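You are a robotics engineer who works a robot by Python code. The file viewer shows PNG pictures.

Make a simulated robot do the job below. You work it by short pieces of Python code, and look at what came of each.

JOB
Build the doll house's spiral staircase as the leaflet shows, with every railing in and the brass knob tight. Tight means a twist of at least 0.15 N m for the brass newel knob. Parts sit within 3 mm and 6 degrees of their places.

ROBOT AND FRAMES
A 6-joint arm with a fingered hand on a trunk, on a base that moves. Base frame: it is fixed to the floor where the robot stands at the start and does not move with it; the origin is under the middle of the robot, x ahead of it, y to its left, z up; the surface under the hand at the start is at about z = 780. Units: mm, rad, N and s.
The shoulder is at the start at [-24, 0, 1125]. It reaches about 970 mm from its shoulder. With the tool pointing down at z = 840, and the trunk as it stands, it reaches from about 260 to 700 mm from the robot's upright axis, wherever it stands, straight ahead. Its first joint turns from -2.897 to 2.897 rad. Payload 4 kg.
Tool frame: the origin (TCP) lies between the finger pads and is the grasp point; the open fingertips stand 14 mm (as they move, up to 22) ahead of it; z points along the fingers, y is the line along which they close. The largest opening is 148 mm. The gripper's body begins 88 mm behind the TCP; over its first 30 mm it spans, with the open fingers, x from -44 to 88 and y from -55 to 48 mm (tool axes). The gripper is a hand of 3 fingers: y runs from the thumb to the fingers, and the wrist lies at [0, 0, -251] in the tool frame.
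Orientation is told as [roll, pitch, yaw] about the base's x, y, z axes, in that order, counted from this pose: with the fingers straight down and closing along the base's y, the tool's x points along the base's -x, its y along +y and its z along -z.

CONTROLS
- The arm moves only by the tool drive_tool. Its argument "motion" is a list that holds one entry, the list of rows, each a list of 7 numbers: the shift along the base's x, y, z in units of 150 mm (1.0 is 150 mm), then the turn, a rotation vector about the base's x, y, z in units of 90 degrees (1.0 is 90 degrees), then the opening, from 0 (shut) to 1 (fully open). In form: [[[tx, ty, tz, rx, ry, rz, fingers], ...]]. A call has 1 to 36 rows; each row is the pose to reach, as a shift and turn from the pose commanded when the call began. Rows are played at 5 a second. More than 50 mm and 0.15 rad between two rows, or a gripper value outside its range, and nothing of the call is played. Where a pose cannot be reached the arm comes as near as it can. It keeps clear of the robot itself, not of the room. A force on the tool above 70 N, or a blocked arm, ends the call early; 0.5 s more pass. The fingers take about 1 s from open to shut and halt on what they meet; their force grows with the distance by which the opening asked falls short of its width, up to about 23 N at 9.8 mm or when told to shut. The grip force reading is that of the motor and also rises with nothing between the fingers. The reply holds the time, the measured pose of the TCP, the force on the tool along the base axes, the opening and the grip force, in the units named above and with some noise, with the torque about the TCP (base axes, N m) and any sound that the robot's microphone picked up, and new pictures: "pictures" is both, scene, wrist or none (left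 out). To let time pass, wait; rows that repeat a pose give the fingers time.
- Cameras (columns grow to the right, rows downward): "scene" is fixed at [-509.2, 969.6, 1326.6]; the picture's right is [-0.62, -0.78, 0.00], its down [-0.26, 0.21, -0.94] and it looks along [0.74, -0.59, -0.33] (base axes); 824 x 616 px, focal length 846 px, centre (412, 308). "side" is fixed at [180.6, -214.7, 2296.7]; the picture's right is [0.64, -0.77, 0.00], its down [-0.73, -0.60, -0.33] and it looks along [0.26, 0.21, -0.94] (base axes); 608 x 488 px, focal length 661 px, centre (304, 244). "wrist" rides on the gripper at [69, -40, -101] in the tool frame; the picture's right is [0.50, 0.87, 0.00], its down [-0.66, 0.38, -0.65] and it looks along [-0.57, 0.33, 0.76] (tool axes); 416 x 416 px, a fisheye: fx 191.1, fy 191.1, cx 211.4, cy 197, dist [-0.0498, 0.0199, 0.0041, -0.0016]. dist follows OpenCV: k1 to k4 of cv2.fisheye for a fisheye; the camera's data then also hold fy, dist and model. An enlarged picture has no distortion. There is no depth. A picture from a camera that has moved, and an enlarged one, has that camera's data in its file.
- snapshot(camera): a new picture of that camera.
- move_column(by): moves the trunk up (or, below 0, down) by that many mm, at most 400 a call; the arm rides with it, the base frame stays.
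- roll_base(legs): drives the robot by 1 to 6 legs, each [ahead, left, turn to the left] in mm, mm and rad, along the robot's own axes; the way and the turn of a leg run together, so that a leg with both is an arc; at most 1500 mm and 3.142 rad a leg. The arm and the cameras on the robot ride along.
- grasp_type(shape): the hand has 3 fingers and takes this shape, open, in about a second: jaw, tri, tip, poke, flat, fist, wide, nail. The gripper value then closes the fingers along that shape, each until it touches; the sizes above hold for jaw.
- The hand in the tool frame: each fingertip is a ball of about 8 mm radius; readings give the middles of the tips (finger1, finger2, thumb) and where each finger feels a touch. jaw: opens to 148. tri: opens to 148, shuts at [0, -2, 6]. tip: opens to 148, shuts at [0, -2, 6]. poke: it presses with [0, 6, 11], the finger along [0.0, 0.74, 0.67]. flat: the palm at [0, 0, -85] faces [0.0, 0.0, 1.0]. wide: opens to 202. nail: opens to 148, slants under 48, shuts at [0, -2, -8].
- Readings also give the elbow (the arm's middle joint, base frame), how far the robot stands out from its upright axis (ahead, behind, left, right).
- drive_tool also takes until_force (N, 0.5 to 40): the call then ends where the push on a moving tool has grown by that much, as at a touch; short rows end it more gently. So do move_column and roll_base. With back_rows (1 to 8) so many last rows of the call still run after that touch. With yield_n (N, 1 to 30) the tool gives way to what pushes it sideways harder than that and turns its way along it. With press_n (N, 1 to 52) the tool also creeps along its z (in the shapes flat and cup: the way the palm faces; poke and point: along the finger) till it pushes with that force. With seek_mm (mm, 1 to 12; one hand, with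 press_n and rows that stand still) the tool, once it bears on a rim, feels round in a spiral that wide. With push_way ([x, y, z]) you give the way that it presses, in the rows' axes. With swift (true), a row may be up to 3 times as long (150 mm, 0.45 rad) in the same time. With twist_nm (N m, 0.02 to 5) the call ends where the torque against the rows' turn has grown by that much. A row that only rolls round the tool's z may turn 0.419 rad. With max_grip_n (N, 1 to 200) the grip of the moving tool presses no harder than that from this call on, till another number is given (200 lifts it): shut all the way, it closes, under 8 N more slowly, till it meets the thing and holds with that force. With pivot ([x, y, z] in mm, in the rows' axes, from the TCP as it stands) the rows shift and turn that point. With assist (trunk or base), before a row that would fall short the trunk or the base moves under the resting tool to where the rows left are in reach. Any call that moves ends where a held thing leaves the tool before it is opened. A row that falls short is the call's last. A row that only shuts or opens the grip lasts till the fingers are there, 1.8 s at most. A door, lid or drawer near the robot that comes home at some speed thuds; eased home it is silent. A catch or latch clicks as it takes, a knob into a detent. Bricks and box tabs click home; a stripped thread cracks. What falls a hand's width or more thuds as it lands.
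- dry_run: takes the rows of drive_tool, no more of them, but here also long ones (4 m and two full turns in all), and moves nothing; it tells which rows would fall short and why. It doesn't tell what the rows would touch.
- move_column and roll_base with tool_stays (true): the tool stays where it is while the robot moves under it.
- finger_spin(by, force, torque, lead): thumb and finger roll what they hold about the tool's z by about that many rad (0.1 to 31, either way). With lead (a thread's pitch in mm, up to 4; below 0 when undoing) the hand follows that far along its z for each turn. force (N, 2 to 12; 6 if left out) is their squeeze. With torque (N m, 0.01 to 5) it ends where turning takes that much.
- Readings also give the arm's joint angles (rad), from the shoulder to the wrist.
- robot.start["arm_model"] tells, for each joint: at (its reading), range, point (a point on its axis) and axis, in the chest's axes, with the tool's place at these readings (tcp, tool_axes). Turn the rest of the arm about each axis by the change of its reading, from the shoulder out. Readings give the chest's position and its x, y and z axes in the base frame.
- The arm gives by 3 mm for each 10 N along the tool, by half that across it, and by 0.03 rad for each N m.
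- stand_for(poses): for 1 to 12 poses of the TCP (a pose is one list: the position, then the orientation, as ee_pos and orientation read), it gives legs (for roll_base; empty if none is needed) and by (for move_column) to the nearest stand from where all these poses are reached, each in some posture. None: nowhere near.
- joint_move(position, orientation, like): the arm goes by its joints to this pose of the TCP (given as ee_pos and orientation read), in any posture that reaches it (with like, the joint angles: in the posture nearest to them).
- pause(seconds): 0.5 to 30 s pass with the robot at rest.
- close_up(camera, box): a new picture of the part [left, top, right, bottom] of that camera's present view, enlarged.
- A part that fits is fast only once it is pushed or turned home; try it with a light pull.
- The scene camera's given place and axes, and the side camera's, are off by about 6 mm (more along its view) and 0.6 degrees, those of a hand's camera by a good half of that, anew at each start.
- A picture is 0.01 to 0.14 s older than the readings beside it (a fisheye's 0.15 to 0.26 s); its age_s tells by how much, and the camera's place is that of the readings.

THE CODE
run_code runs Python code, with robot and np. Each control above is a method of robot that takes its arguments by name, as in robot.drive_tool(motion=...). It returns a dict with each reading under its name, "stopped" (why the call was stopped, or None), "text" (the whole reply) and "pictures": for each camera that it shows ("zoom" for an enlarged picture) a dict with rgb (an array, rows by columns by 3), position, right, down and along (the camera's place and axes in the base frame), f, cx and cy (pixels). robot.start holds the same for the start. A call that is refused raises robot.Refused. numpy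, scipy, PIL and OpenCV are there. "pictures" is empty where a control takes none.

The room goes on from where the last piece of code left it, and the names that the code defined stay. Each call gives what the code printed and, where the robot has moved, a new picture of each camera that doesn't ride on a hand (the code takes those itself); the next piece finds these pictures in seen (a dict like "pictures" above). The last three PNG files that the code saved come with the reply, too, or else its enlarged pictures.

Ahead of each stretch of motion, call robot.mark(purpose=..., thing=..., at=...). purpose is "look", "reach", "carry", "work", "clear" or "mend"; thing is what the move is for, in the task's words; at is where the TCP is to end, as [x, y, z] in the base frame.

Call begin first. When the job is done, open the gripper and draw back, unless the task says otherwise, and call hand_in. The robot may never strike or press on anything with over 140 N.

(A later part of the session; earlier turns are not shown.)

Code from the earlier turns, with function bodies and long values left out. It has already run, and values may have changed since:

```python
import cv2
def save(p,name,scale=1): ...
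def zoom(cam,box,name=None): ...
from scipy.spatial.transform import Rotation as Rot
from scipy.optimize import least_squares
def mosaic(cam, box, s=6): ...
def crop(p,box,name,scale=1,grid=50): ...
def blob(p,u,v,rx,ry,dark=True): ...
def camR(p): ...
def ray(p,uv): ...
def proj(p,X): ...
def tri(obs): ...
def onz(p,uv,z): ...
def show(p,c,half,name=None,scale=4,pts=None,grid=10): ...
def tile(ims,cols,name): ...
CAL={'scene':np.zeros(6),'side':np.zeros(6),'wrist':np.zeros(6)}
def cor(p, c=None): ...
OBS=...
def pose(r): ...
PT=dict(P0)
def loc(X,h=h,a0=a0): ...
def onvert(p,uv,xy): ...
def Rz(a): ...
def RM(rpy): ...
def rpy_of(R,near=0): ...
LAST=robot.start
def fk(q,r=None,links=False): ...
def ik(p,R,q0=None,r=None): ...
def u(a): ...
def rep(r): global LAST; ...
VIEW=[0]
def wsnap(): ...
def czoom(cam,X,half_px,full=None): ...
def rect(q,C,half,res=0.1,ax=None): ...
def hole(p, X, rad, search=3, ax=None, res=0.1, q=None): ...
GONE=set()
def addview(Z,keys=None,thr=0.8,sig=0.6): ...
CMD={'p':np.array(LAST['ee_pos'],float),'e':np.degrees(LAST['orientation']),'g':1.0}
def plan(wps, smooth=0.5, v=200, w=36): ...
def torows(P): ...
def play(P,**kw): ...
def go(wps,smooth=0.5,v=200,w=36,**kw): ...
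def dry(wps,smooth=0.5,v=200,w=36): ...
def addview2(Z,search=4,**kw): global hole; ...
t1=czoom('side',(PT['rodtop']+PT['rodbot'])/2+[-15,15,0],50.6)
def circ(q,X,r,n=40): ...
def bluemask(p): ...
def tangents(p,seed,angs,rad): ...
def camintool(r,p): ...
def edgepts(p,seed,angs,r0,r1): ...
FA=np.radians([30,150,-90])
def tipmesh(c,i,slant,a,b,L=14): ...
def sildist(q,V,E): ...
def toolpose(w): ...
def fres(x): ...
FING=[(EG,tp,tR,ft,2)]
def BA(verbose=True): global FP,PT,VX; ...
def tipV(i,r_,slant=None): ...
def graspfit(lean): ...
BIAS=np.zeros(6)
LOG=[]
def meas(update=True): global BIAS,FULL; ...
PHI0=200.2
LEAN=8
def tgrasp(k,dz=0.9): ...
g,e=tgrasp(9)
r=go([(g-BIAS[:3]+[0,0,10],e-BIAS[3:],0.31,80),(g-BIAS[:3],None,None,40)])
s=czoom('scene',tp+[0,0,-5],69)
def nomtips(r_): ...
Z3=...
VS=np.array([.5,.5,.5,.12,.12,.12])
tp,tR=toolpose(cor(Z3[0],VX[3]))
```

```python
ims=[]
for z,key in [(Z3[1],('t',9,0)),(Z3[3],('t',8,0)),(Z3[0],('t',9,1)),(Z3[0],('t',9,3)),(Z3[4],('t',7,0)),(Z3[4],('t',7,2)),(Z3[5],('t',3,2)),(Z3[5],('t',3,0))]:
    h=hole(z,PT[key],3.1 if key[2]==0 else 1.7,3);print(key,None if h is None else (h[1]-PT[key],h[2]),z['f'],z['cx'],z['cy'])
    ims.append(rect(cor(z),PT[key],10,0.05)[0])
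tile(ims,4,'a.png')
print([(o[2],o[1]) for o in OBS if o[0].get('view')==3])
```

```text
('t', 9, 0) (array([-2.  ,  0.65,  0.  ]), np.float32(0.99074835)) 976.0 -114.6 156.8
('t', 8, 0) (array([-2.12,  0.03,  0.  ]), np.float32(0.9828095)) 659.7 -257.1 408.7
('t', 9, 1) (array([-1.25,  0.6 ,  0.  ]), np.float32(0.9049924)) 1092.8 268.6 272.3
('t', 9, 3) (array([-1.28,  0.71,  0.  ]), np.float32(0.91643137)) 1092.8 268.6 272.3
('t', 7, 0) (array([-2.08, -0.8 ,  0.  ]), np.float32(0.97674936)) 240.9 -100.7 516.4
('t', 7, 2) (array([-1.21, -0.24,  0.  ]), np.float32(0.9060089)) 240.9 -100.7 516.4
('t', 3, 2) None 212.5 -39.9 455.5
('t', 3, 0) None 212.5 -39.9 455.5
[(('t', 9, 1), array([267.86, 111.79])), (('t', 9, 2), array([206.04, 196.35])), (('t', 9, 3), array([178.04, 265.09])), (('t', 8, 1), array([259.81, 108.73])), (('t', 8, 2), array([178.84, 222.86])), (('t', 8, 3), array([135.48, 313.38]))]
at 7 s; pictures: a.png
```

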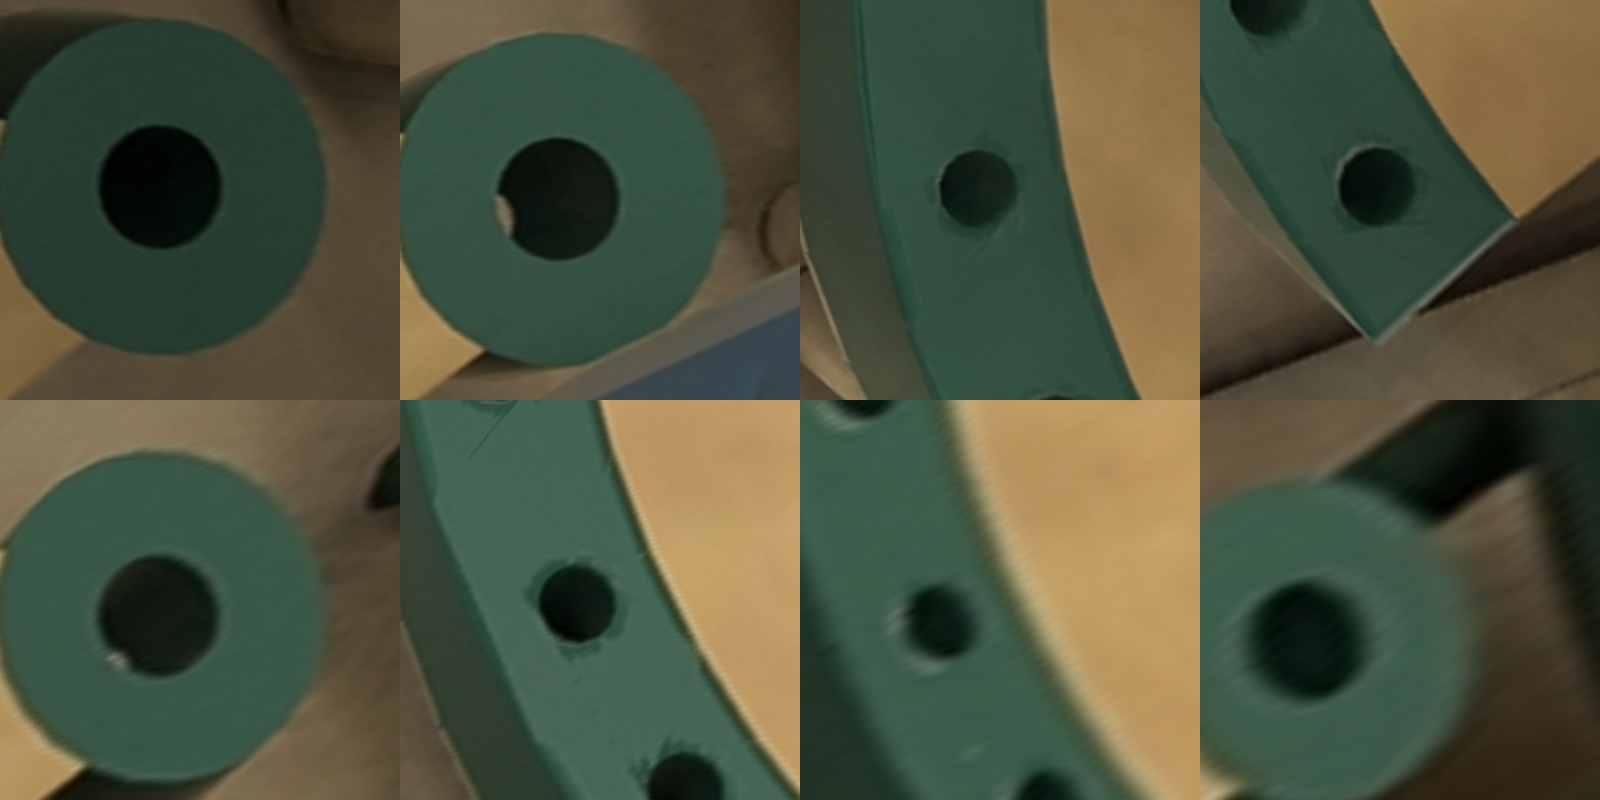

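```python
def pickz(Z,X,c):
    best=None
    for z in Z:
        if np.dot(X-z['position'],z['along'])<=0: continue
        uv=proj(cor(z,c),X);m=min(uv.min(),(np.array(z['rgb'].shape[1::-1])-uv).min())
        if m>15 and (best is None or min(m,60)+z['f']/100>best[0]): best=(min(m,60)+z['f']/100,z)
    return None if best is None else best[1]
def hrad(key): return 3.1 if key[2]==0 else 1.95
def locate(Z,keys,add=True,thr=0.78,verbose=True):
    v=np.zeros(6)
    for it,se in enumerate((4.5,1.5)):
        ob=[]
        for key in keys:
            z=pickz(Z,PT[key],CAL['wrist']+v)
            if z is None: continue
            h=hole(z,PT[key],hrad(key),se,q=cor(z,CAL['wrist']+v))
            if h is not None and h[2]>thr: ob.append((z,h[0],key,max(0.6,0.1*z['f']/np.linalg.norm(PT[key]-z['position']))))
        if not ob: print('nothing found');return toolpose(Z[0])
        f=lambda v:np.r_[np.concatenate([(proj(cor(z,CAL['wrist']+v),PT[k])-uv)/s_ for z,uv,k,s_ in ob]),v/VS]
        s_=least_squares(f,v,loss='soft_l1');v=s_.x
    if add:
        VIEW[0]+=1
        for z in Z: z['view']=VIEW[0]
        OBS.extend(ob)
    tp,tR=toolpose(cor(Z[0],v))
    if verbose: print('  locate n',len(ob),'res',np.abs(s_.fun[:-6]).max().round(2),'v',v,'tool',tp,rpy_of(tR,CMD['e'][2]),'-cmd',tp-CMD['p'],rpy_of(tR,CMD['e'][2])-CMD['e'])
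    return tp,tR
OBS=[o for o in OBS if o[0].get('view')!=3];VIEW[0]=2
tp,tR=locate(Z3,[('t',k,j) for k in (9,8,7,3) for j in range(4)])
BA()
TL=np.array([[np.mean([np.hypot(*(PT[('t',k,j)]-PT[('t',k,0)])[:2]) for k in range(10)]),np.mean([np.degrees(np.arctan2(*(PT[('t',k,j)]-PT[('t',k,0)])[1::-1]))%360 for k in range(10)])] for j in (1,2,3)]);print(TL)
d=PT[('t',0,0)]-PT[('t',6,0)];print(np.linalg.norm(d),np.degrees(np.arctan2(d[1],d[0])));d=PT['bush']-PT['rodbot'];print(np.hypot(*d[:2]),np.degrees(np.arctan2(d[1],d[0])))
```

```text
locate n 16 res 0.83 v [-0.42  0.92  0.24 -0.02  0.31  0.36] tool [299.34 300.16 816.56] [  8.29  -0.22 -70.05] -cmd [ 0.51 -1.4  -0.06] [ 0.24  0.05 -0.03]
finger res 0.11337972540997213 FP [ 2.53 -0.86  0.48 10.34  8.71] fo [ 0.16  0.2   0.31  0.27 -0.03  0.25 -0.1   0.   -1.05]
{'scene': array([ 4.17,  0.76, -2.49, -0.32, -0.42, -0.05]), 'side': array([ 1.59,  1.26,  1.14, -0.  , -0.06, -0.01]), 'wrist': array([-4.26,  0.06,  5.77,  0.17, -0.21,  0.13])} 56.02708732867673
rodtop [ 393.05  208.56 1046.6 ] [0.43 0.46 1.62]
rodbot [393.11 208.57 807.87] [0.47 0.45 1.69]
bush [349.24 244.96 807.96] [0.46 0.43 1.69]
('t', 9, 0) [342.48 316.86 814.92] [0.51 0.5  1.68]
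views [[ 0.12 -0.01  0.51  0.06 -0.13 -0.06]
 [-0.2  -0.61 -0.74  0.02 -0.01 -0.03]
 [ 0.72 -0.48 -0.36  0.05 -0.03 -0.1 ]
 [ 0.02  0.91  0.27 -0.03  0.21  0.31]]
[[ 57.2  191.28]
 [ 57.22 204.3 ]
 [ 57.21 215.28]]
196.60529060012698 20.282380128140858
56.997509466060414 140.3223494896084
at 7 s; pictures: none, as the robot has not moved
```

```python
TM=np.array([[0,0,0]]+[57.2*u(a) for a in (-9,4,15)])  # tread model: hub hole and three rim holes
def tread_pose(Z,T,v=None,verbose=True,first=4.0,extra=None):
    # T=(hub position, rotation) in the frame of the pictures' cameras
    c=CAL['wrist']+(0 if v is None else v);t,R=T
    for se in (first,1.2,0.8):
        ob=[]
        for j in range(4):
            X=t+R@TM[j];z=pickz(Z,X,c)
            if z is None: continue
            h=hole(z,X,3.1 if j==0 else 1.95,se,ax=(R[:,0],-R[:,1]),q=cor(z,c))
            if h is not None and h[2]>0.72: ob.append((cor(z,c),h[0],j,h[2]))
        t0,R0_=t,R
        def f(x):
            Rr=R0_@Rot.from_rotvec(np.radians(x[3:])).as_matrix()
            return np.r_[np.concatenate([(proj(q,t0+x[:3]+Rr@TM[j])-uv)/(q['f']*0.0004) for q,uv,j,_ in ob]),x/[5,5,5,5,5,5]]
        s_=least_squares(f,np.zeros(6));t=t0+s_.x[:3];R=R0_@Rot.from_rotvec(np.radians(s_.x[3:])).as_matrix()
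    if verbose: print('  tread holes',[(o[2],round(float(o[3]),2)) for o in ob],'res',np.abs(s_.fun[:-6]).max().round(2))
    return t,R
def inhand(guess,first=4.0,name=None):
    # pose of the held tread in the tool frame
    global FULL,ZH
    _,FULL=wsnap();tp,tR=toolpose(FULL);t=tp+tR@guess[0];R=tR@guess[1]
    ZH=[czoom('wrist',t+R@X,35,FULL) for X in (TM[2],TM[0])]
    t,R=tread_pose(ZH,(t,R),first=first)
    if name: tile([show(z,(208,208),208,None,1.5,proj(cor(z),t+TM@R.T),20) for z in ZH]+[cv2.resize(FULL['rgb'],(624,624))],3,name)
    H=(tR.T@(t-tp),tR.T@R)
    # the same, told as the tool's place in the tread's frame
    print('  tool in tread',-H[1].T@H[0],rpy_of(H[1].T,90))
    return H
HN=(lambda R:(R.T@-np.array([45.4,0,0.9]),R.T))(RM([LEAN,0,90]))
H0=inhand(HN)
g,e=tgrasp(9,0.8)
tgt=CMD['p']+(g-tp);et=CMD['e']+np.array([0,0.1,0.2])
P=np.array([np.r_[tgt,et,0.31],np.r_[tgt,et,0.0]])
r=play(P,max_grip_n=12);print(r['text'])
H=inhand(H0,name='b.png')
```

```text
tread holes [(0, 0.99), (1, 0.96), (2, 0.97), (3, 0.97)] res 0.23
  tool in tread [46.01  0.75  1.52] [ 8.32 -0.1  89.7 ]
t 7.8 stop None p [300.1 300.9 815.9] rpy [  7.96  -0.34 -70.07] F [-0.8, 0.0, -0.1] T [0.01, 0.05, 0.0] w 29.9 gf 11.7
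  err [ 0.73 -1.69  0.12] [-0.09 -0.17 -0.25] q [-0.785, 0.349, 0.0, 2.105, -0.447, 0.468, 0.81]
t: 7.8
ee_pos: [300.1, 300.9, 815.9]
orientation: [0.139, -0.006, -1.223]
force: [-0.8, 0.0, -0.1]
torque: [0.01, 0.05, 0.0]
grip_width: 29.9
gripper_force: 11.7
shape: jaw
fingertips: [[20.2, 10.8, 6.3], [-20.1, 11.0, 5.7], [0.0, -22.6, 6.4]]
touch: [[14.8, 9.2, 6.3], [-14.3, 8.9, 5.9], [-0.1, -16.9, 6.2]]
joint angles: [-0.785, 0.349, 0.0, 2.105, -0.447, 0.468, 0.81]
elbow: [141.6, 116.6, 1336.7]
joints allow a turn about the tool's z of: [2.094, -3.84]
trunk travel left (down, up): [-175.0, 142.0]
robot x, y, heading: [-3.5, 1.8, -0.004]
stands out: [349.0, 313.0, 373.0, 260.0]
chest position: [-67.6, 0.1, 1030.4]
chest axes: [[0.9823, 0.0, -0.1872], [0.0, 1.0, 0.0], [0.1872, 0.0, 0.9823]]
  tread holes [(0, 0.99), (1, 0.97), (2, 0.96), (3, 0.97)] res 0.26
  tool in tread [45.4   0.59  0.15] [ 7.39 -0.22 91.37]
at 8 s; pictures: scene, side, b.png
```

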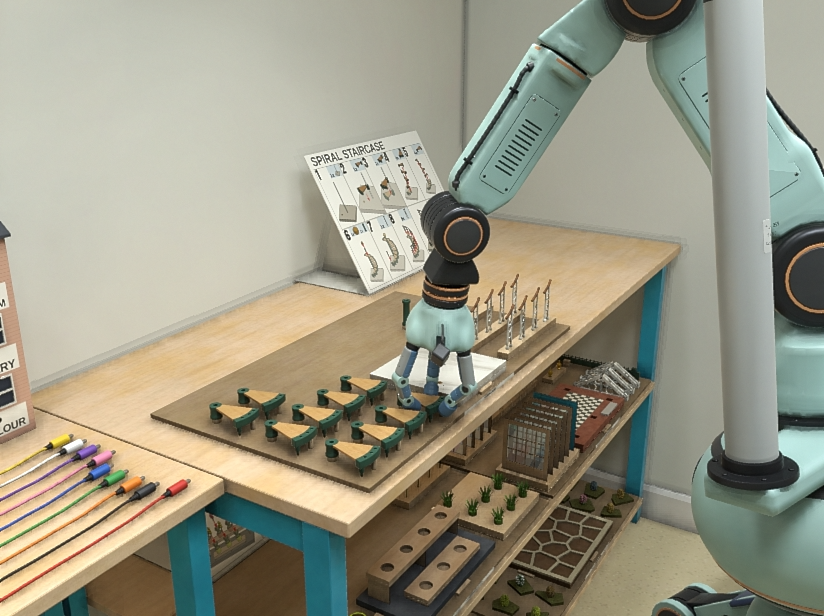

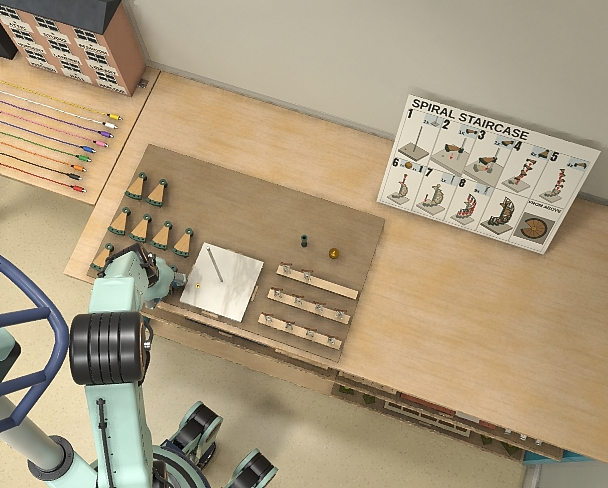

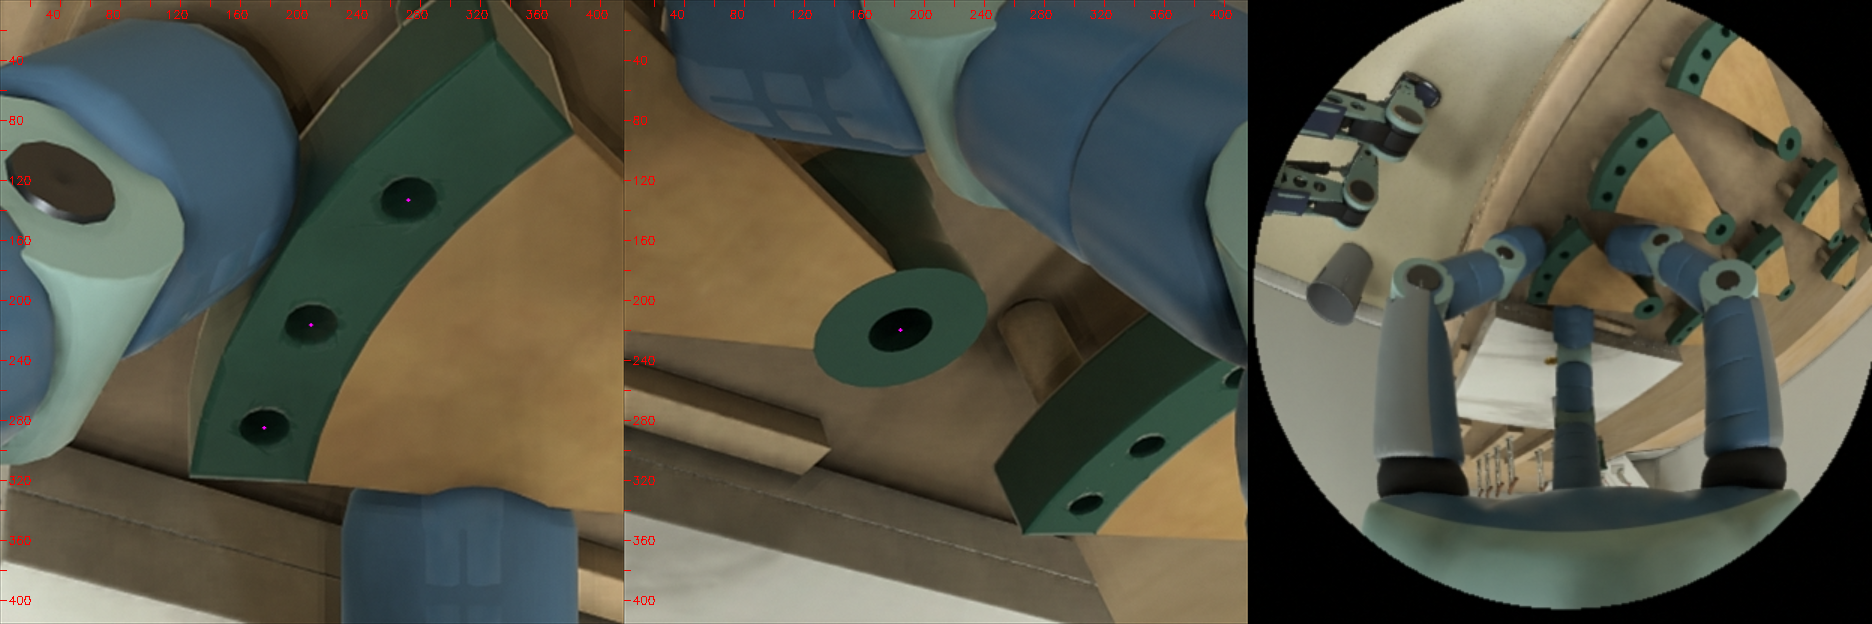

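```python
def tool_for(hub,phi,H,near):
    R=Rz(phi)@H[1].T;return np.asarray(hub)-R@H[0],rpy_of(R,near)
ROD=(PT['rodtop']+PT['rodbot'])/2;ZT=PT['rodtop'][2];ZB=PT['rodbot'][2];PH1=155.3
def rodp(z): return np.array([ROD[0],ROD[1],z])
BIAS=np.array([0.6,-1.2,-0.2,0,0,0])
def W(hub,phi,H,near,g=None,v=None):
    p,e=tool_for(hub,phi,H,near);w=(p-BIAS[:3],e-BIAS[3:],g)
    return w if v is None else w+(v,)
GONE.add(9)
hov=W(rodp(ZT+18+6),PH1,H,-115)
robot.mark(purpose='carry',thing='first tread',at=[float(v) for v in W(rodp(ZB+18),PH1,H,-115)[0]])
wps=[(CMD['p']+[0,0,30],None,None,70),W(rodp(ZT+10)+50*u(125),PH1+8,H,-115),W(rodp(ZT+33)+8*u(130),PH1,H,-115,None,120),hov+(40,)]
r=go(wps)
H=inhand(H,first=2,name='b.png')
s=czoom('scene',rodp(ZT+10),69); t1=czoom('side',rodp(ZT+24),50.6)
tp,tR=toolpose(FULL);th=tp+tR@H[0];print(th,rodp(ZT+24))
tile([show(s,(412,308),(412,308),None,1.2,proj(cor(s),th+TM@(tR@H[1]).T),20),show(t1,(304,244),(304,244),None,1.5,proj(cor(t1),th+TM@(tR@H[1]).T),20)],2,'c.png')
save(FULL,'a.png',2.5)
```

```text
t 10.3 stop stopped in row 11: the held thing left the tool; the commanded pose is now the measured one p [ 322.5  263.5 1044.9] rpy [   7.39   -0.17 -103.93] F [-0.3, -0.1, -0.3] T [-0.06, -0.02, -0.01] w 7.2 gf 0.1
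t: 10.3
ee_pos: [322.5, 263.5, 1044.9]
orientation: [0.129, -0.003, -1.814]
force: [-0.3, -0.1, -0.3]
torque: [-0.06, -0.02, -0.01]
grip_width: 7.2
gripper_force: 0.1
shape: jaw
fingertips: [[8.8, 5.2, 5.5], [-14.6, 8.2, 5.2], [0.3, -9.7, 6.1]]
touch: [[19.7, 17.2, -22.1], [-18.2, 16.6, -7.7], -]
joint angles: [-0.782, 0.007, 0.0, 1.815, -0.269, 1.131, 1.119]
elbow: [59.0, 28.2, 1387.4]
joints all
Traceback (most recent call last):
  File "code29", line 15, in <module>
    H=inhand(H,first=2,name='b.png')
  File "code28", line 25, in inhand
    t,R=tread_pose(ZH,(t,R),first=first)
        ~~~~~~~~~~^^^^^^^^^^^^^^^^^^^^^^
  File "code28", line 17, in tread_pose
    s_=least_squares(f,np.zeros(6));t=t0+s_.x[:3];R=R0_@Rot.from_rotvec(np.radians(s_.x[3:])).as_matrix()
  File "code28", line 16, in f
    return np.r_[np.concatenate([(proj(q,t0+x[:3]+Rr@TM[j])-uv)/(q['f']*0.0004) for q,uv,j,_ in ob]),x/[5,5,5,5,5,5]]
                 ~~~~~~~~~~~~~~^^^^^^^^^^^^^^^^^^^^^^^^^^^^^^^^^^^^^^^^^^^^^^^^^^^^^^^^^^^^^^^^^^^^^
ValueError: need at least one array to concatenate
at 11 s; pictures: scene, side, 110_zoom.png, 111_zoom.png
```

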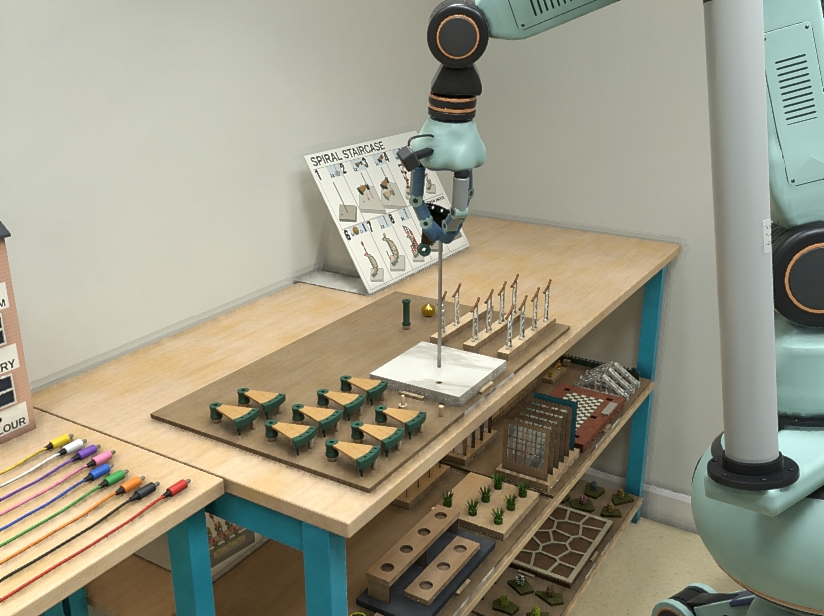

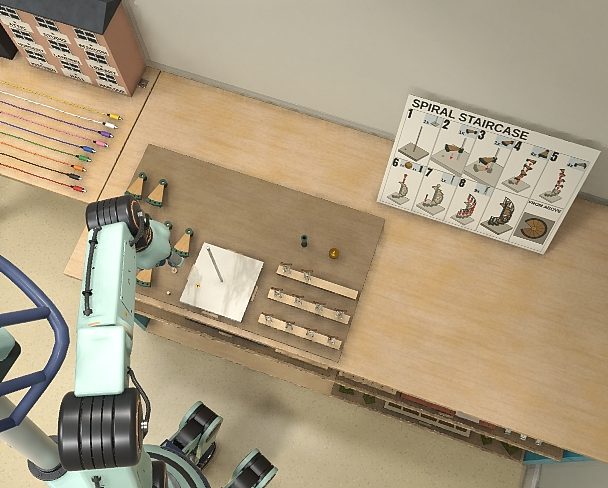

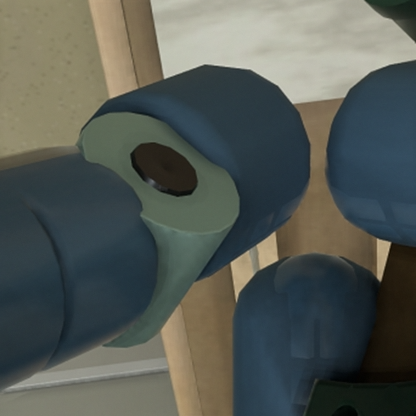

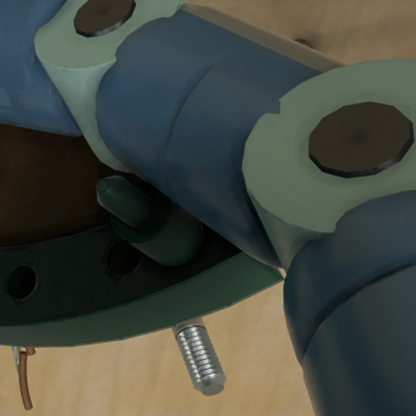

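```python
print(LAST['text'])
_,FULL=wsnap();save(FULL,'a.png',2.5)
tp,tR=toolpose(FULL)
s=czoom('scene',tp+[0,0,10],69);show(s,(412,308),(412,308),'c.png',1.8,None,20)
t1=czoom('side',tp,50.6);s2=czoom('scene',PT[('t',9,0)]+[-20,0,-10],69)
tile([t1['rgb'],s2['rgb']],2,'b.png')
```

```text
t: 10.3
ee_pos: [322.5, 263.5, 1044.9]
orientation: [0.129, -0.003, -1.814]
force: [-0.3, -0.1, -0.3]
torque: [-0.06, -0.02, -0.01]
grip_width: 7.2
gripper_force: 0.1
shape: jaw
fingertips: [[8.8, 5.2, 5.5], [-14.6, 8.2, 5.2], [0.3, -9.7, 6.1]]
touch: [[19.7, 17.2, -22.1], [-18.2, 16.6, -7.7], -]
joint angles: [-0.782, 0.007, 0.0, 1.815, -0.269, 1.131, 1.119]
elbow: [59.0, 28.2, 1387.4]
joints allow a turn about the tool's z of: [1.745, -4.014]
trunk travel left (down, up): [-176.0, 141.0]
robot x, y, heading: [-3.5, 1.9, -0.004]
stands out: [361.0, 313.0, 370.0, 260.0]
chest position: [-67.6, 0.6, 1030.4]
chest axes: [[0.9823, -0.0001, -0.1872], [0.0, 1.0, -0.0004], [0.1872, 0.0004, 0.9823]]
stopped in row 11: the held thing left the tool; the commanded pose is now the measured one
at 11 s; pictures: a.png, c.png, b.png
```

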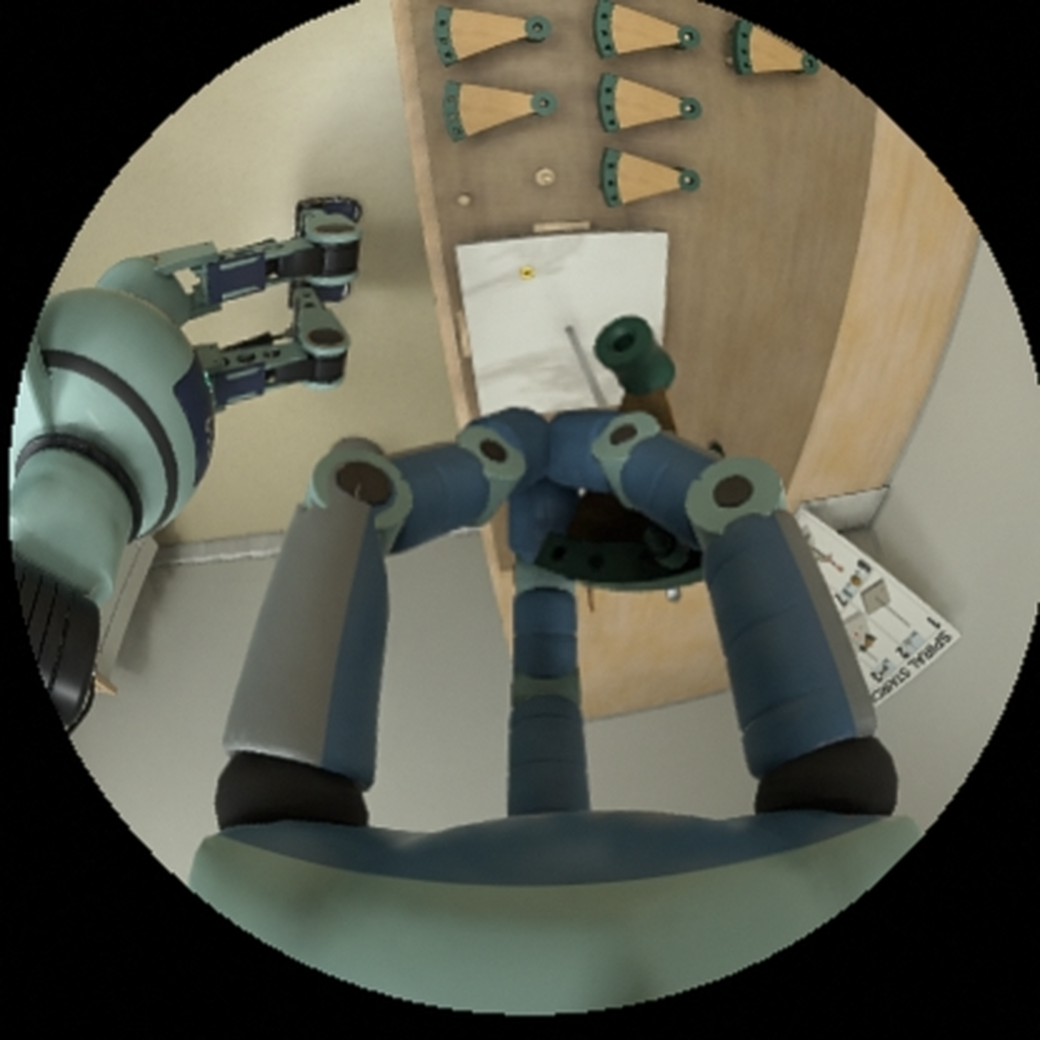

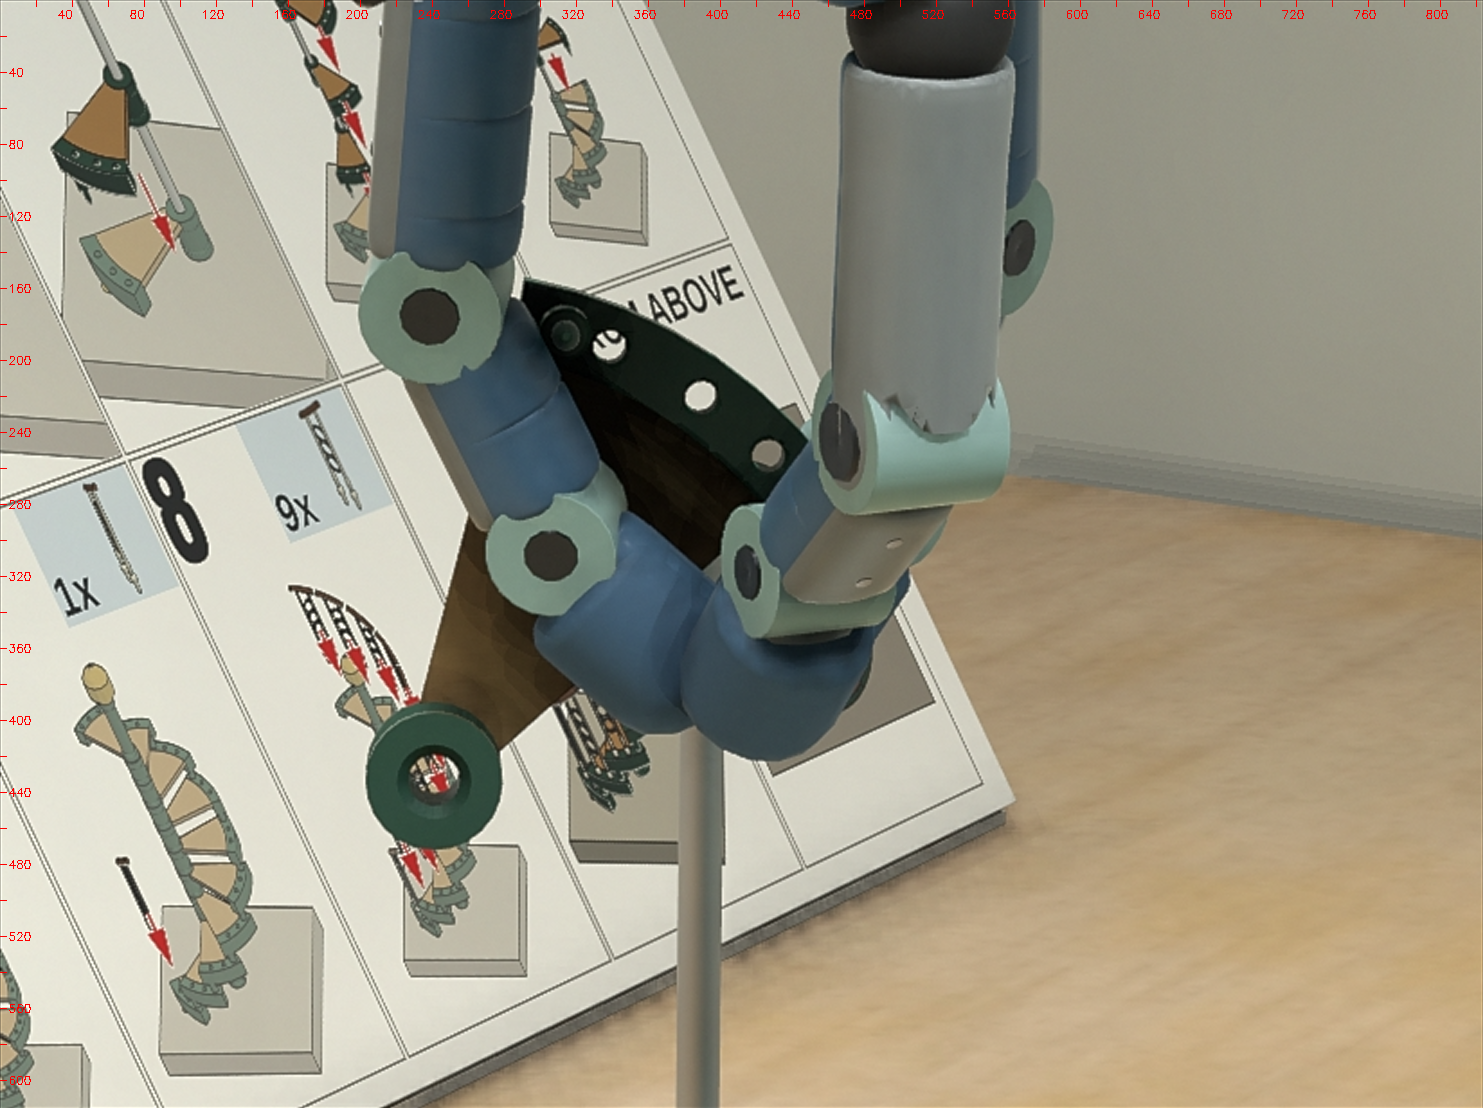

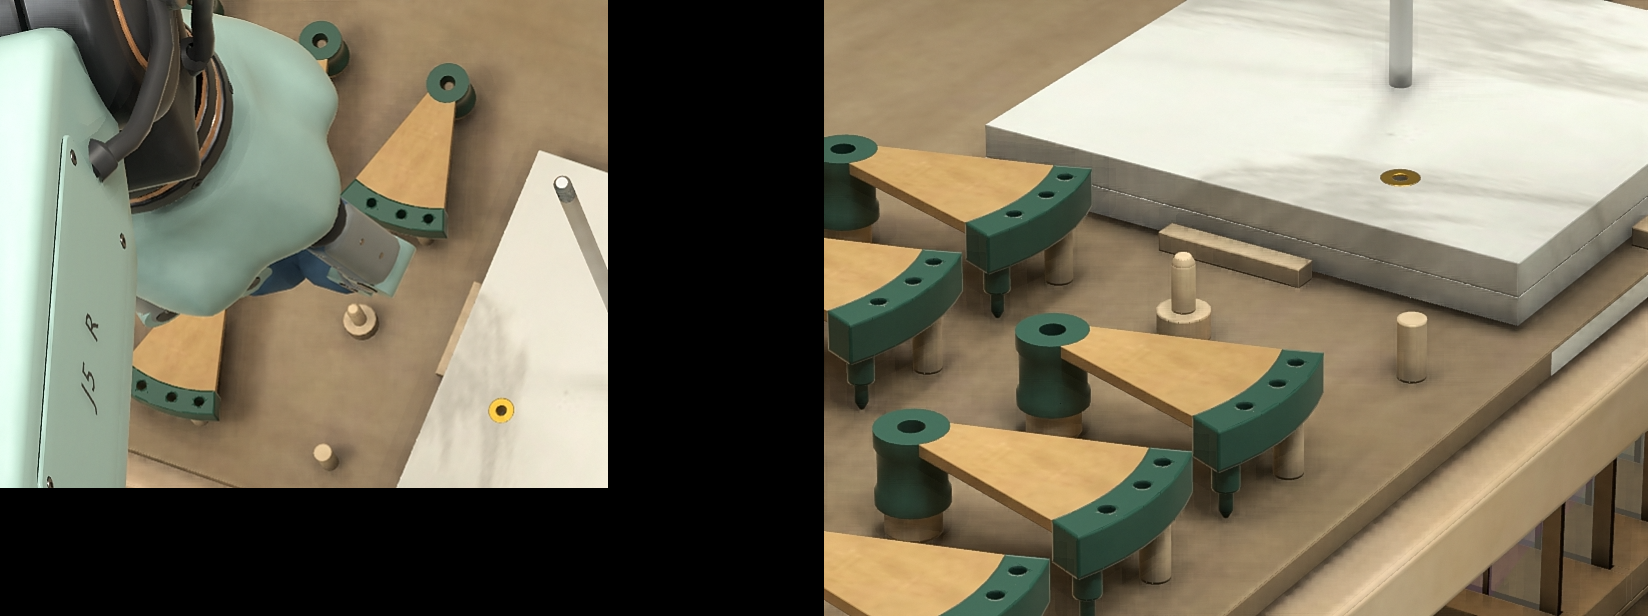

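```python
ZA=zoom('wrist',[220,110,290,180]);ZA['cam']='wrist';ZB_=zoom('wrist',[210,175,290,255]);ZB_['cam']='wrist'
tile([show(ZA,(208,208),208,None,2,None,20),show(ZB_,(208,208),208,None,2,None,20)],2,'a.png')
SH=s
```

```text
at 11 s; pictures: a.png
```

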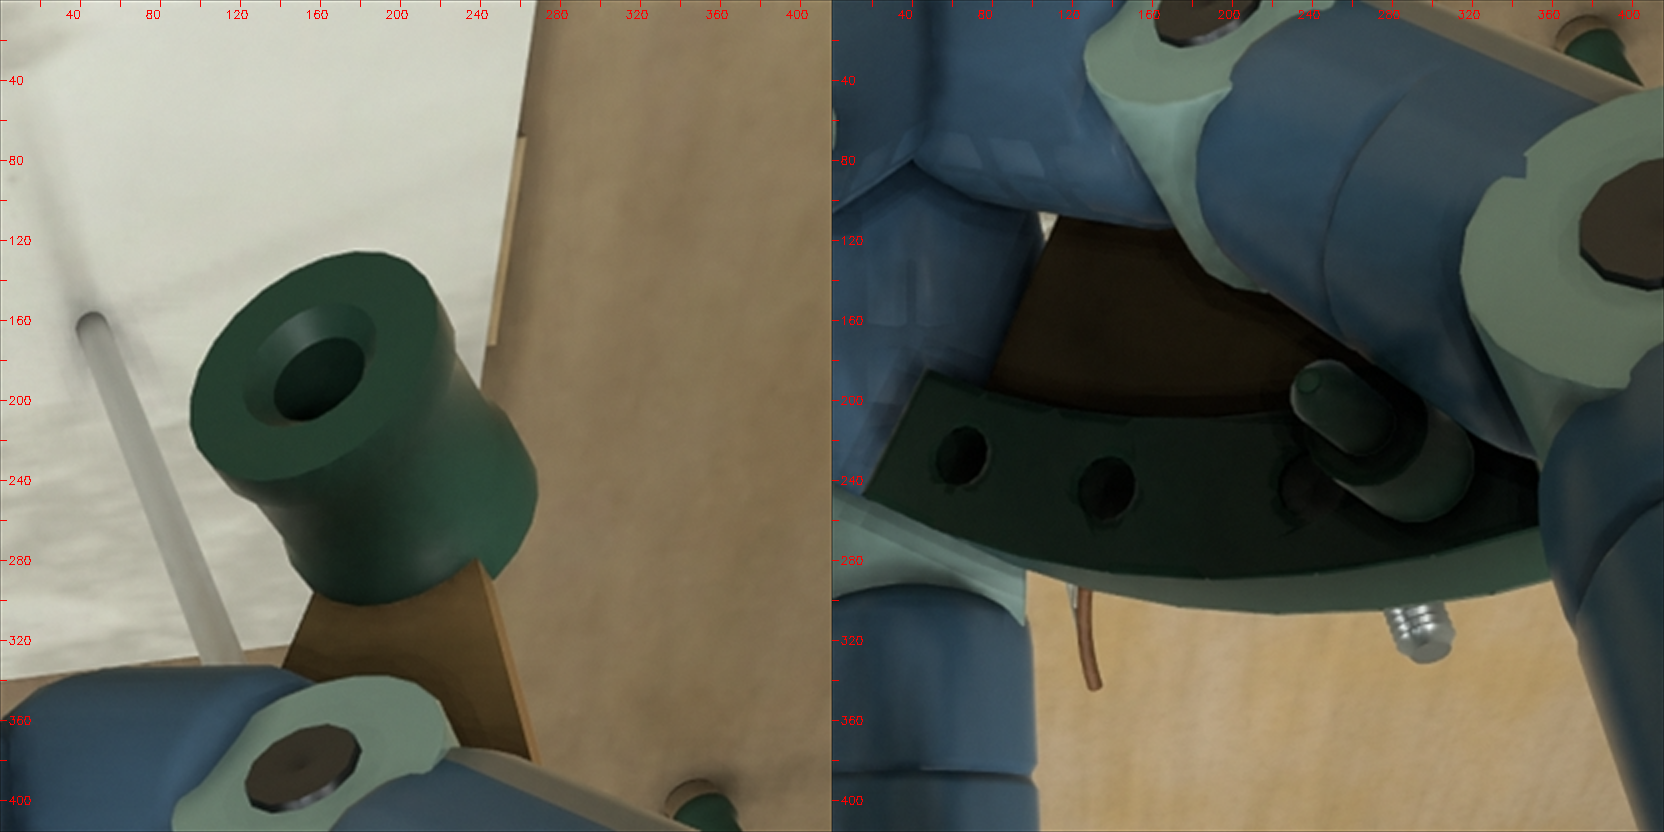

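```python
PIN=57.2*u(-15)+[0,0,-25]
ob=[(ZA,(155.5,182),[0,0,-18]),(ZB_,(65,227.5),TM[3]+[0,0,-9]),(ZB_,(137.5,243),TM[2]+[0,0,-9]),(ZB_,(239,191),PIN),
    (SH,(241.5,433),[0,0,-18]),(SH,(315.5,187),PIN),(SH,(339.5,192),TM[1]+[0,0,-4.5]),(SH,(390,219.5),TM[2]+[0,0,-4.5]),(SH,(426.5,251.5),TM[3]+[0,0,-4.5])]
best=None
for rv in Rot.random(20,random_state=1).as_rotvec():
    f=lambda x:np.concatenate([proj(cor(p_),x[:3]+Rot.from_rotvec(x[3:]).apply(X))-uv for p_,uv,X in ob])
    s_=least_squares(f,np.r_[tp+[20,0,-10],rv])
    if best is None or s_.cost<best.cost: best=s_
th=best.x[:3];Rh=Rot.from_rotvec(best.x[3:]).as_matrix();print(best.fun,th,'\n',Rh)
print('tool',tp,rpy_of(tR));print('in tool',tR.T@(th-tp),'\n',tR.T@Rh)
KEY={'hubtop':[0,0,0],'hubbot':[0,0,-18],'pin':PIN,'c-':62*u(-21),'c+':62*u(21),'c+b':62*u(21)+[0,0,-9],'i-':52.5*u(-21),'i+':52.5*u(21),'cg':[29,0,-5]}
for k,X in KEY.items(): print(k,th+Rh@np.array(X)-tp,tR.T@(th+Rh@np.array(X)-tp))
for t_ in LAST['fingertips']: print('tip in tread',Rh.T@(tp+tR@np.array(t_)-th))
for t_ in LAST['touch'][:2]: print('touch in tread',Rh.T@(tp+tR@np.array(t_)-th))
```

```text
[ 7.01 -5.87  0.86 -0.32  1.34  1.86  0.81 -1.27 12.15  4.26  3.09 -0.36  1.09  0.03  2.24 -1.31  3.82 -2.52] [ 351.16  284.19 1024.16] 
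 [[-0.16 -0.6   0.79]
 [-0.49 -0.64 -0.59]
 [ 0.85 -0.48 -0.19]]
tool [ 323.11  260.87 1044.53] [   7.4    -0.16 -103.94]
in tool [29.45 18.81 22.9 ] 
 [[-0.52 -0.76 -0.38]
 [ 0.07 -0.48  0.87]
 [-0.85  0.43  0.31]]
hubtop [ 28.04  23.32 -20.37] [29.45 18.81 22.9 ]
hubbot [ 13.9   33.91 -16.94] [36.31  3.11 17.38]
pin [ 8.3  20.25 38.77] [ 21.54   8.15 -38.1 ]
c- [31.94  8.99 39.82] [ 16.31  33.73 -35.82]
c+ [  5.42 -19.48  18.36] [-17.65  12.23 -16.88]
c+b [ -1.65 -14.18  20.08] [-14.22   4.38 -19.64]
i- [31.35 11.19 30.6 ] [ 18.32  31.44 -26.83]
i+ [  8.89 -12.92  12.43] [-10.43  13.24 -10.78]
cg [19.42 11.95  5.37] [16.26 16.54 -3.31]
tip in tread [24.57 14.94 -9.34]
tip in tread [37.22 31.25  2.1 ]
tip in tread [ 27.41  28.91 -18.91]
touch in tread [ 43.25 -10.96 -11.5 ]
touch in tread [50.67 24.44  6.84]
at 11 s; pictures: none, as the robot has not moved
```

```python
rr,FULL=wsnap();print(rr['text'],rr['taken'],toolpose(FULL)[0],FULL['age_s'])
s=czoom('scene',tp+[0,0,10],69)
ZA2=zoom('wrist',[220,110,290,180])
print(np.abs(s['rgb'].astype(float)-SH['rgb']).mean(),s['cx'],SH['cx'],np.abs(ZA2['rgb'].astype(float)-ZA['rgb']).mean())
def wire(t,R):
    P=[8.5*u(a)+[0,0,z] for a in range(0,360,15) for z in (0,-18)]+[62*u(a)+[0,0,z] for a in np.linspace(-21,21,15) for z in (0,-9)]+[PIN]+list(TM)
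    P+=[np.array([6.2+43*k,sg*(5.8+12.9*k),0]) for k in np.linspace(0,1,10) for sg in(1,-1)]
    return t+np.array(P)@R.T
show(s,(412,308),(412,308),'c.png',1.8,proj(cor(s),wire(th,Rh)),20)
FULL['cam']='wrist';show(FULL,(230,190),90,'a.png',6,proj(cor(FULL),wire(th,Rh)),10);
```

```text
taken  [ 323.11  260.87 1044.53] 0.216
0.8689051138990459 219.2 219.2 5.900852903106509
at 11 s; pictures: c.png, a.png
```

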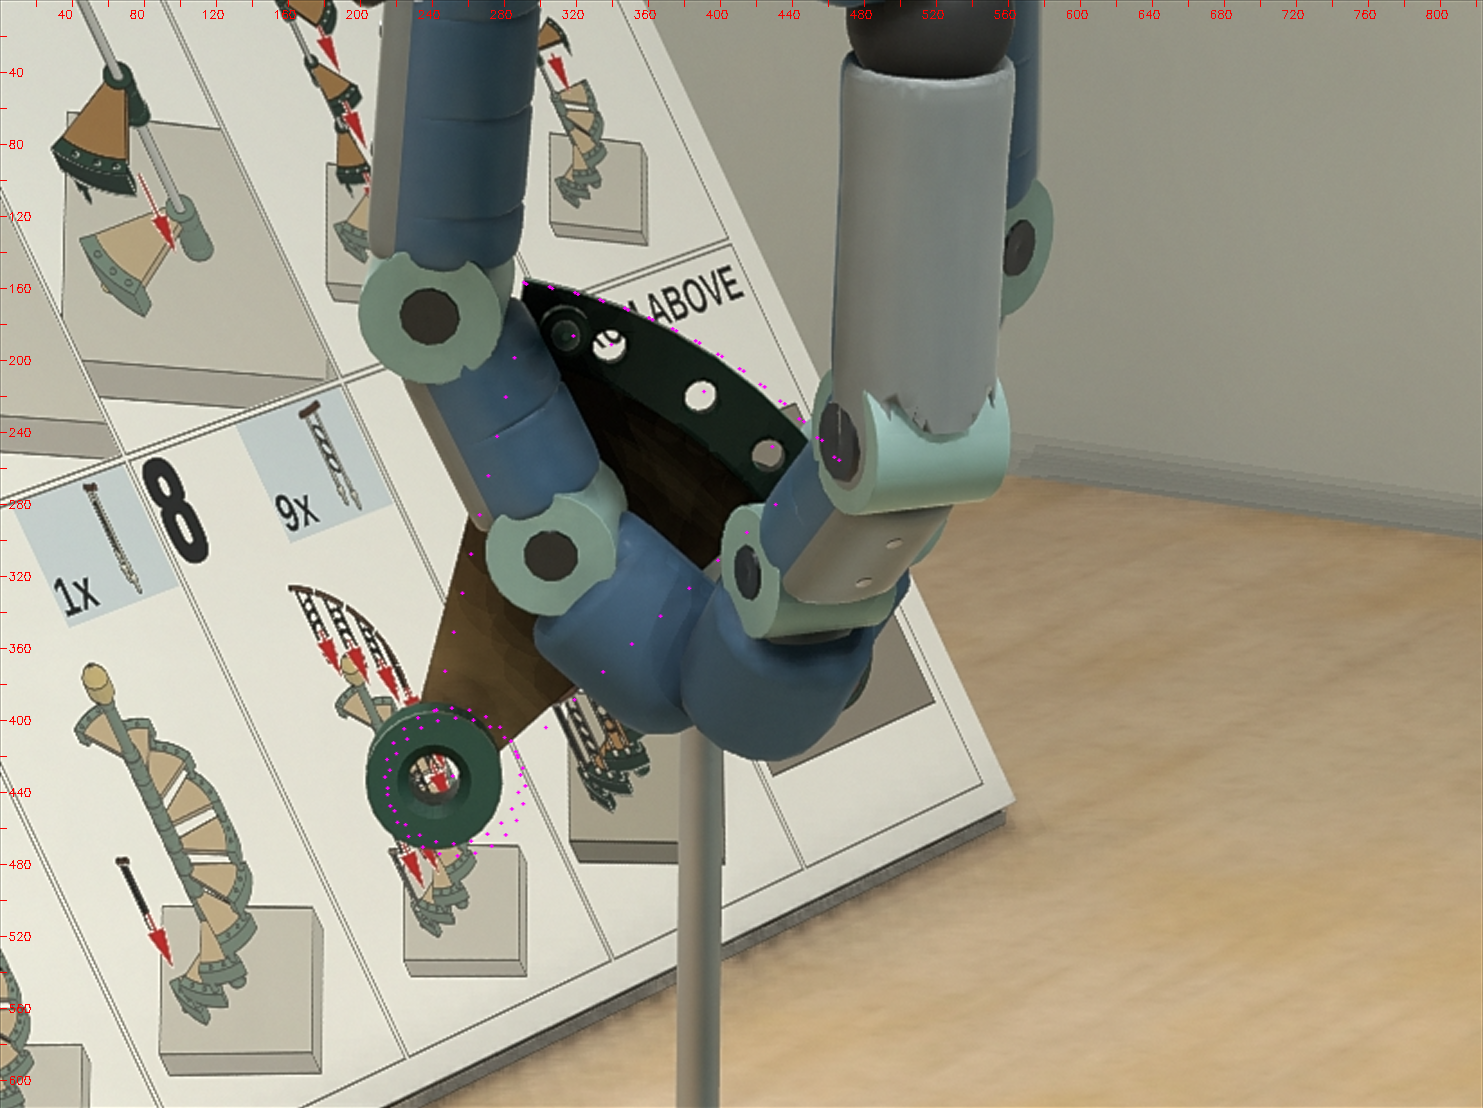

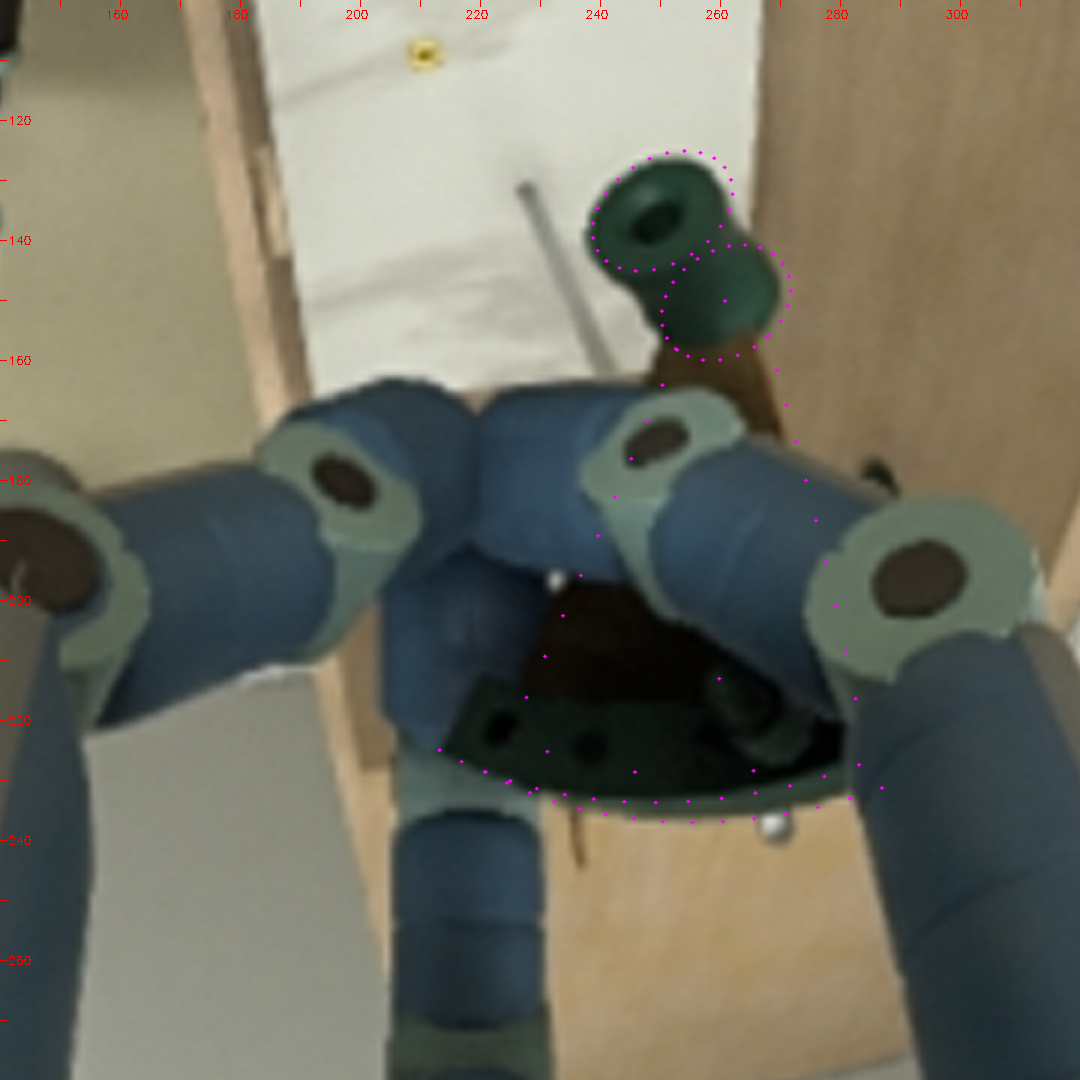

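```python
HH=(tR.T@(th-tp),tR.T@Rh)
Rn=Rot.from_rotvec(np.radians(25)*np.array([-0.6,-0.8,0])).as_matrix()@RM(CMD['e'])
en=rpy_of(Rn,CMD['e'][2]);print(en)
Wp=wire(Rn@HH[0],Rn@HH[1]);print('tread lowest',Wp[:,2].min(),'normal',(Rn@HH[1])[:,2],'hub',Rn@HH[0])
for i in range(3): print('tip lowest',(tipV(i,10.5)@Rn.T)[:,2].min())
goal=np.array([525,325,790-Wp[:,2].min()+14])
robot.mark(purpose='mend',thing='first tread',at=[float(v) for v in goal])
CMD['g']=0
em=CMD['e']+(en-CMD['e'])*0.6
wps=[((385,315,1000),em,0),((500,330,890),en,0),(goal,None,0,70)]
P=dry(wps,smooth=0.8,v=130)
r=play(P,max_grip_n=2);print(r['text'])
tp,tR=meas(False);save(FULL,'a.png',2.5)
s=czoom('scene',tp+[0,0,0],69);show(s,(412,308),(412,308),'c.png',1.8,None,20);
```

```text
[  30.64   -9.64 -105.96]
tread lowest -27.503809919902064 normal [ 0.78 -0.58  0.24] hub [ 34.3   18.63 -14.9 ]
tip lowest -12.635501269947426
tip lowest -8.317621854636618
tip lowest -21.295059194401816
19 every row is in reach
fingertips at the last pose, as now bent (base frame): [[532.0, 325.0, 829.0], [527.0, 315.0, 833.0], [522.0, 323.0, 825.0]]
t 15.1 stop None p [525.6 323.3 831.4] rpy [  31.     -9.45 -105.77] F [0.2, -0.2, -0.4] T [0.0, 0.01, 0.01] w 0.1 gf 1.8
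  err [ 0.6 -1.7 -0.1] [0.35 0.18 0.19] q [-0.731, 0.724, 0.0, 1.415, -0.899, 0.892, 1.538]
t: 15.1
ee_pos: [525.6, 323.3, 831.4]
orientation: [0.541, -0.165, -1.846]
force: [0.2, -0.2, -0.4]
torque: [0.0, 0.01, 0.01]
grip_width: 0.1
gripper_force: 1.8
shape: jaw
fingertips: [[5.7, 4.8, 8.0], [-7.1, 5.5, 7.5], [0.0, -6.4, 6.8]]
joint angles: [-0.731, 0.724, 0.0, 1.415, -0.899, 0.892, 1.538]
elbow: [212.5, 182.6, 1239.1]
joints allow a turn about the tool's z of: [1.396, -4.538]
trunk travel left (down, up): [-176.0, 141.0]
robot x, y, heading: [-3.5, 1.8, -0.004]
stands out: [551.0, 313.0, 453.0, 260.0]
chest position: [-67.5, 0.1, 1030.4]
chest axes: [[0.9823, 0.0, -0.1873], [0.0, 1.0, 0.0], [0.1873, 0.0, 0.9823]]
  cam-cmd [ 0.9  -2.54  0.11  0.18  0.24  0.29]  ee-cmd [ 0.6  -1.7  -0.1   0.35  0.18  0.19]
at 16 s; pictures: scene, side, a.png, c.png
```

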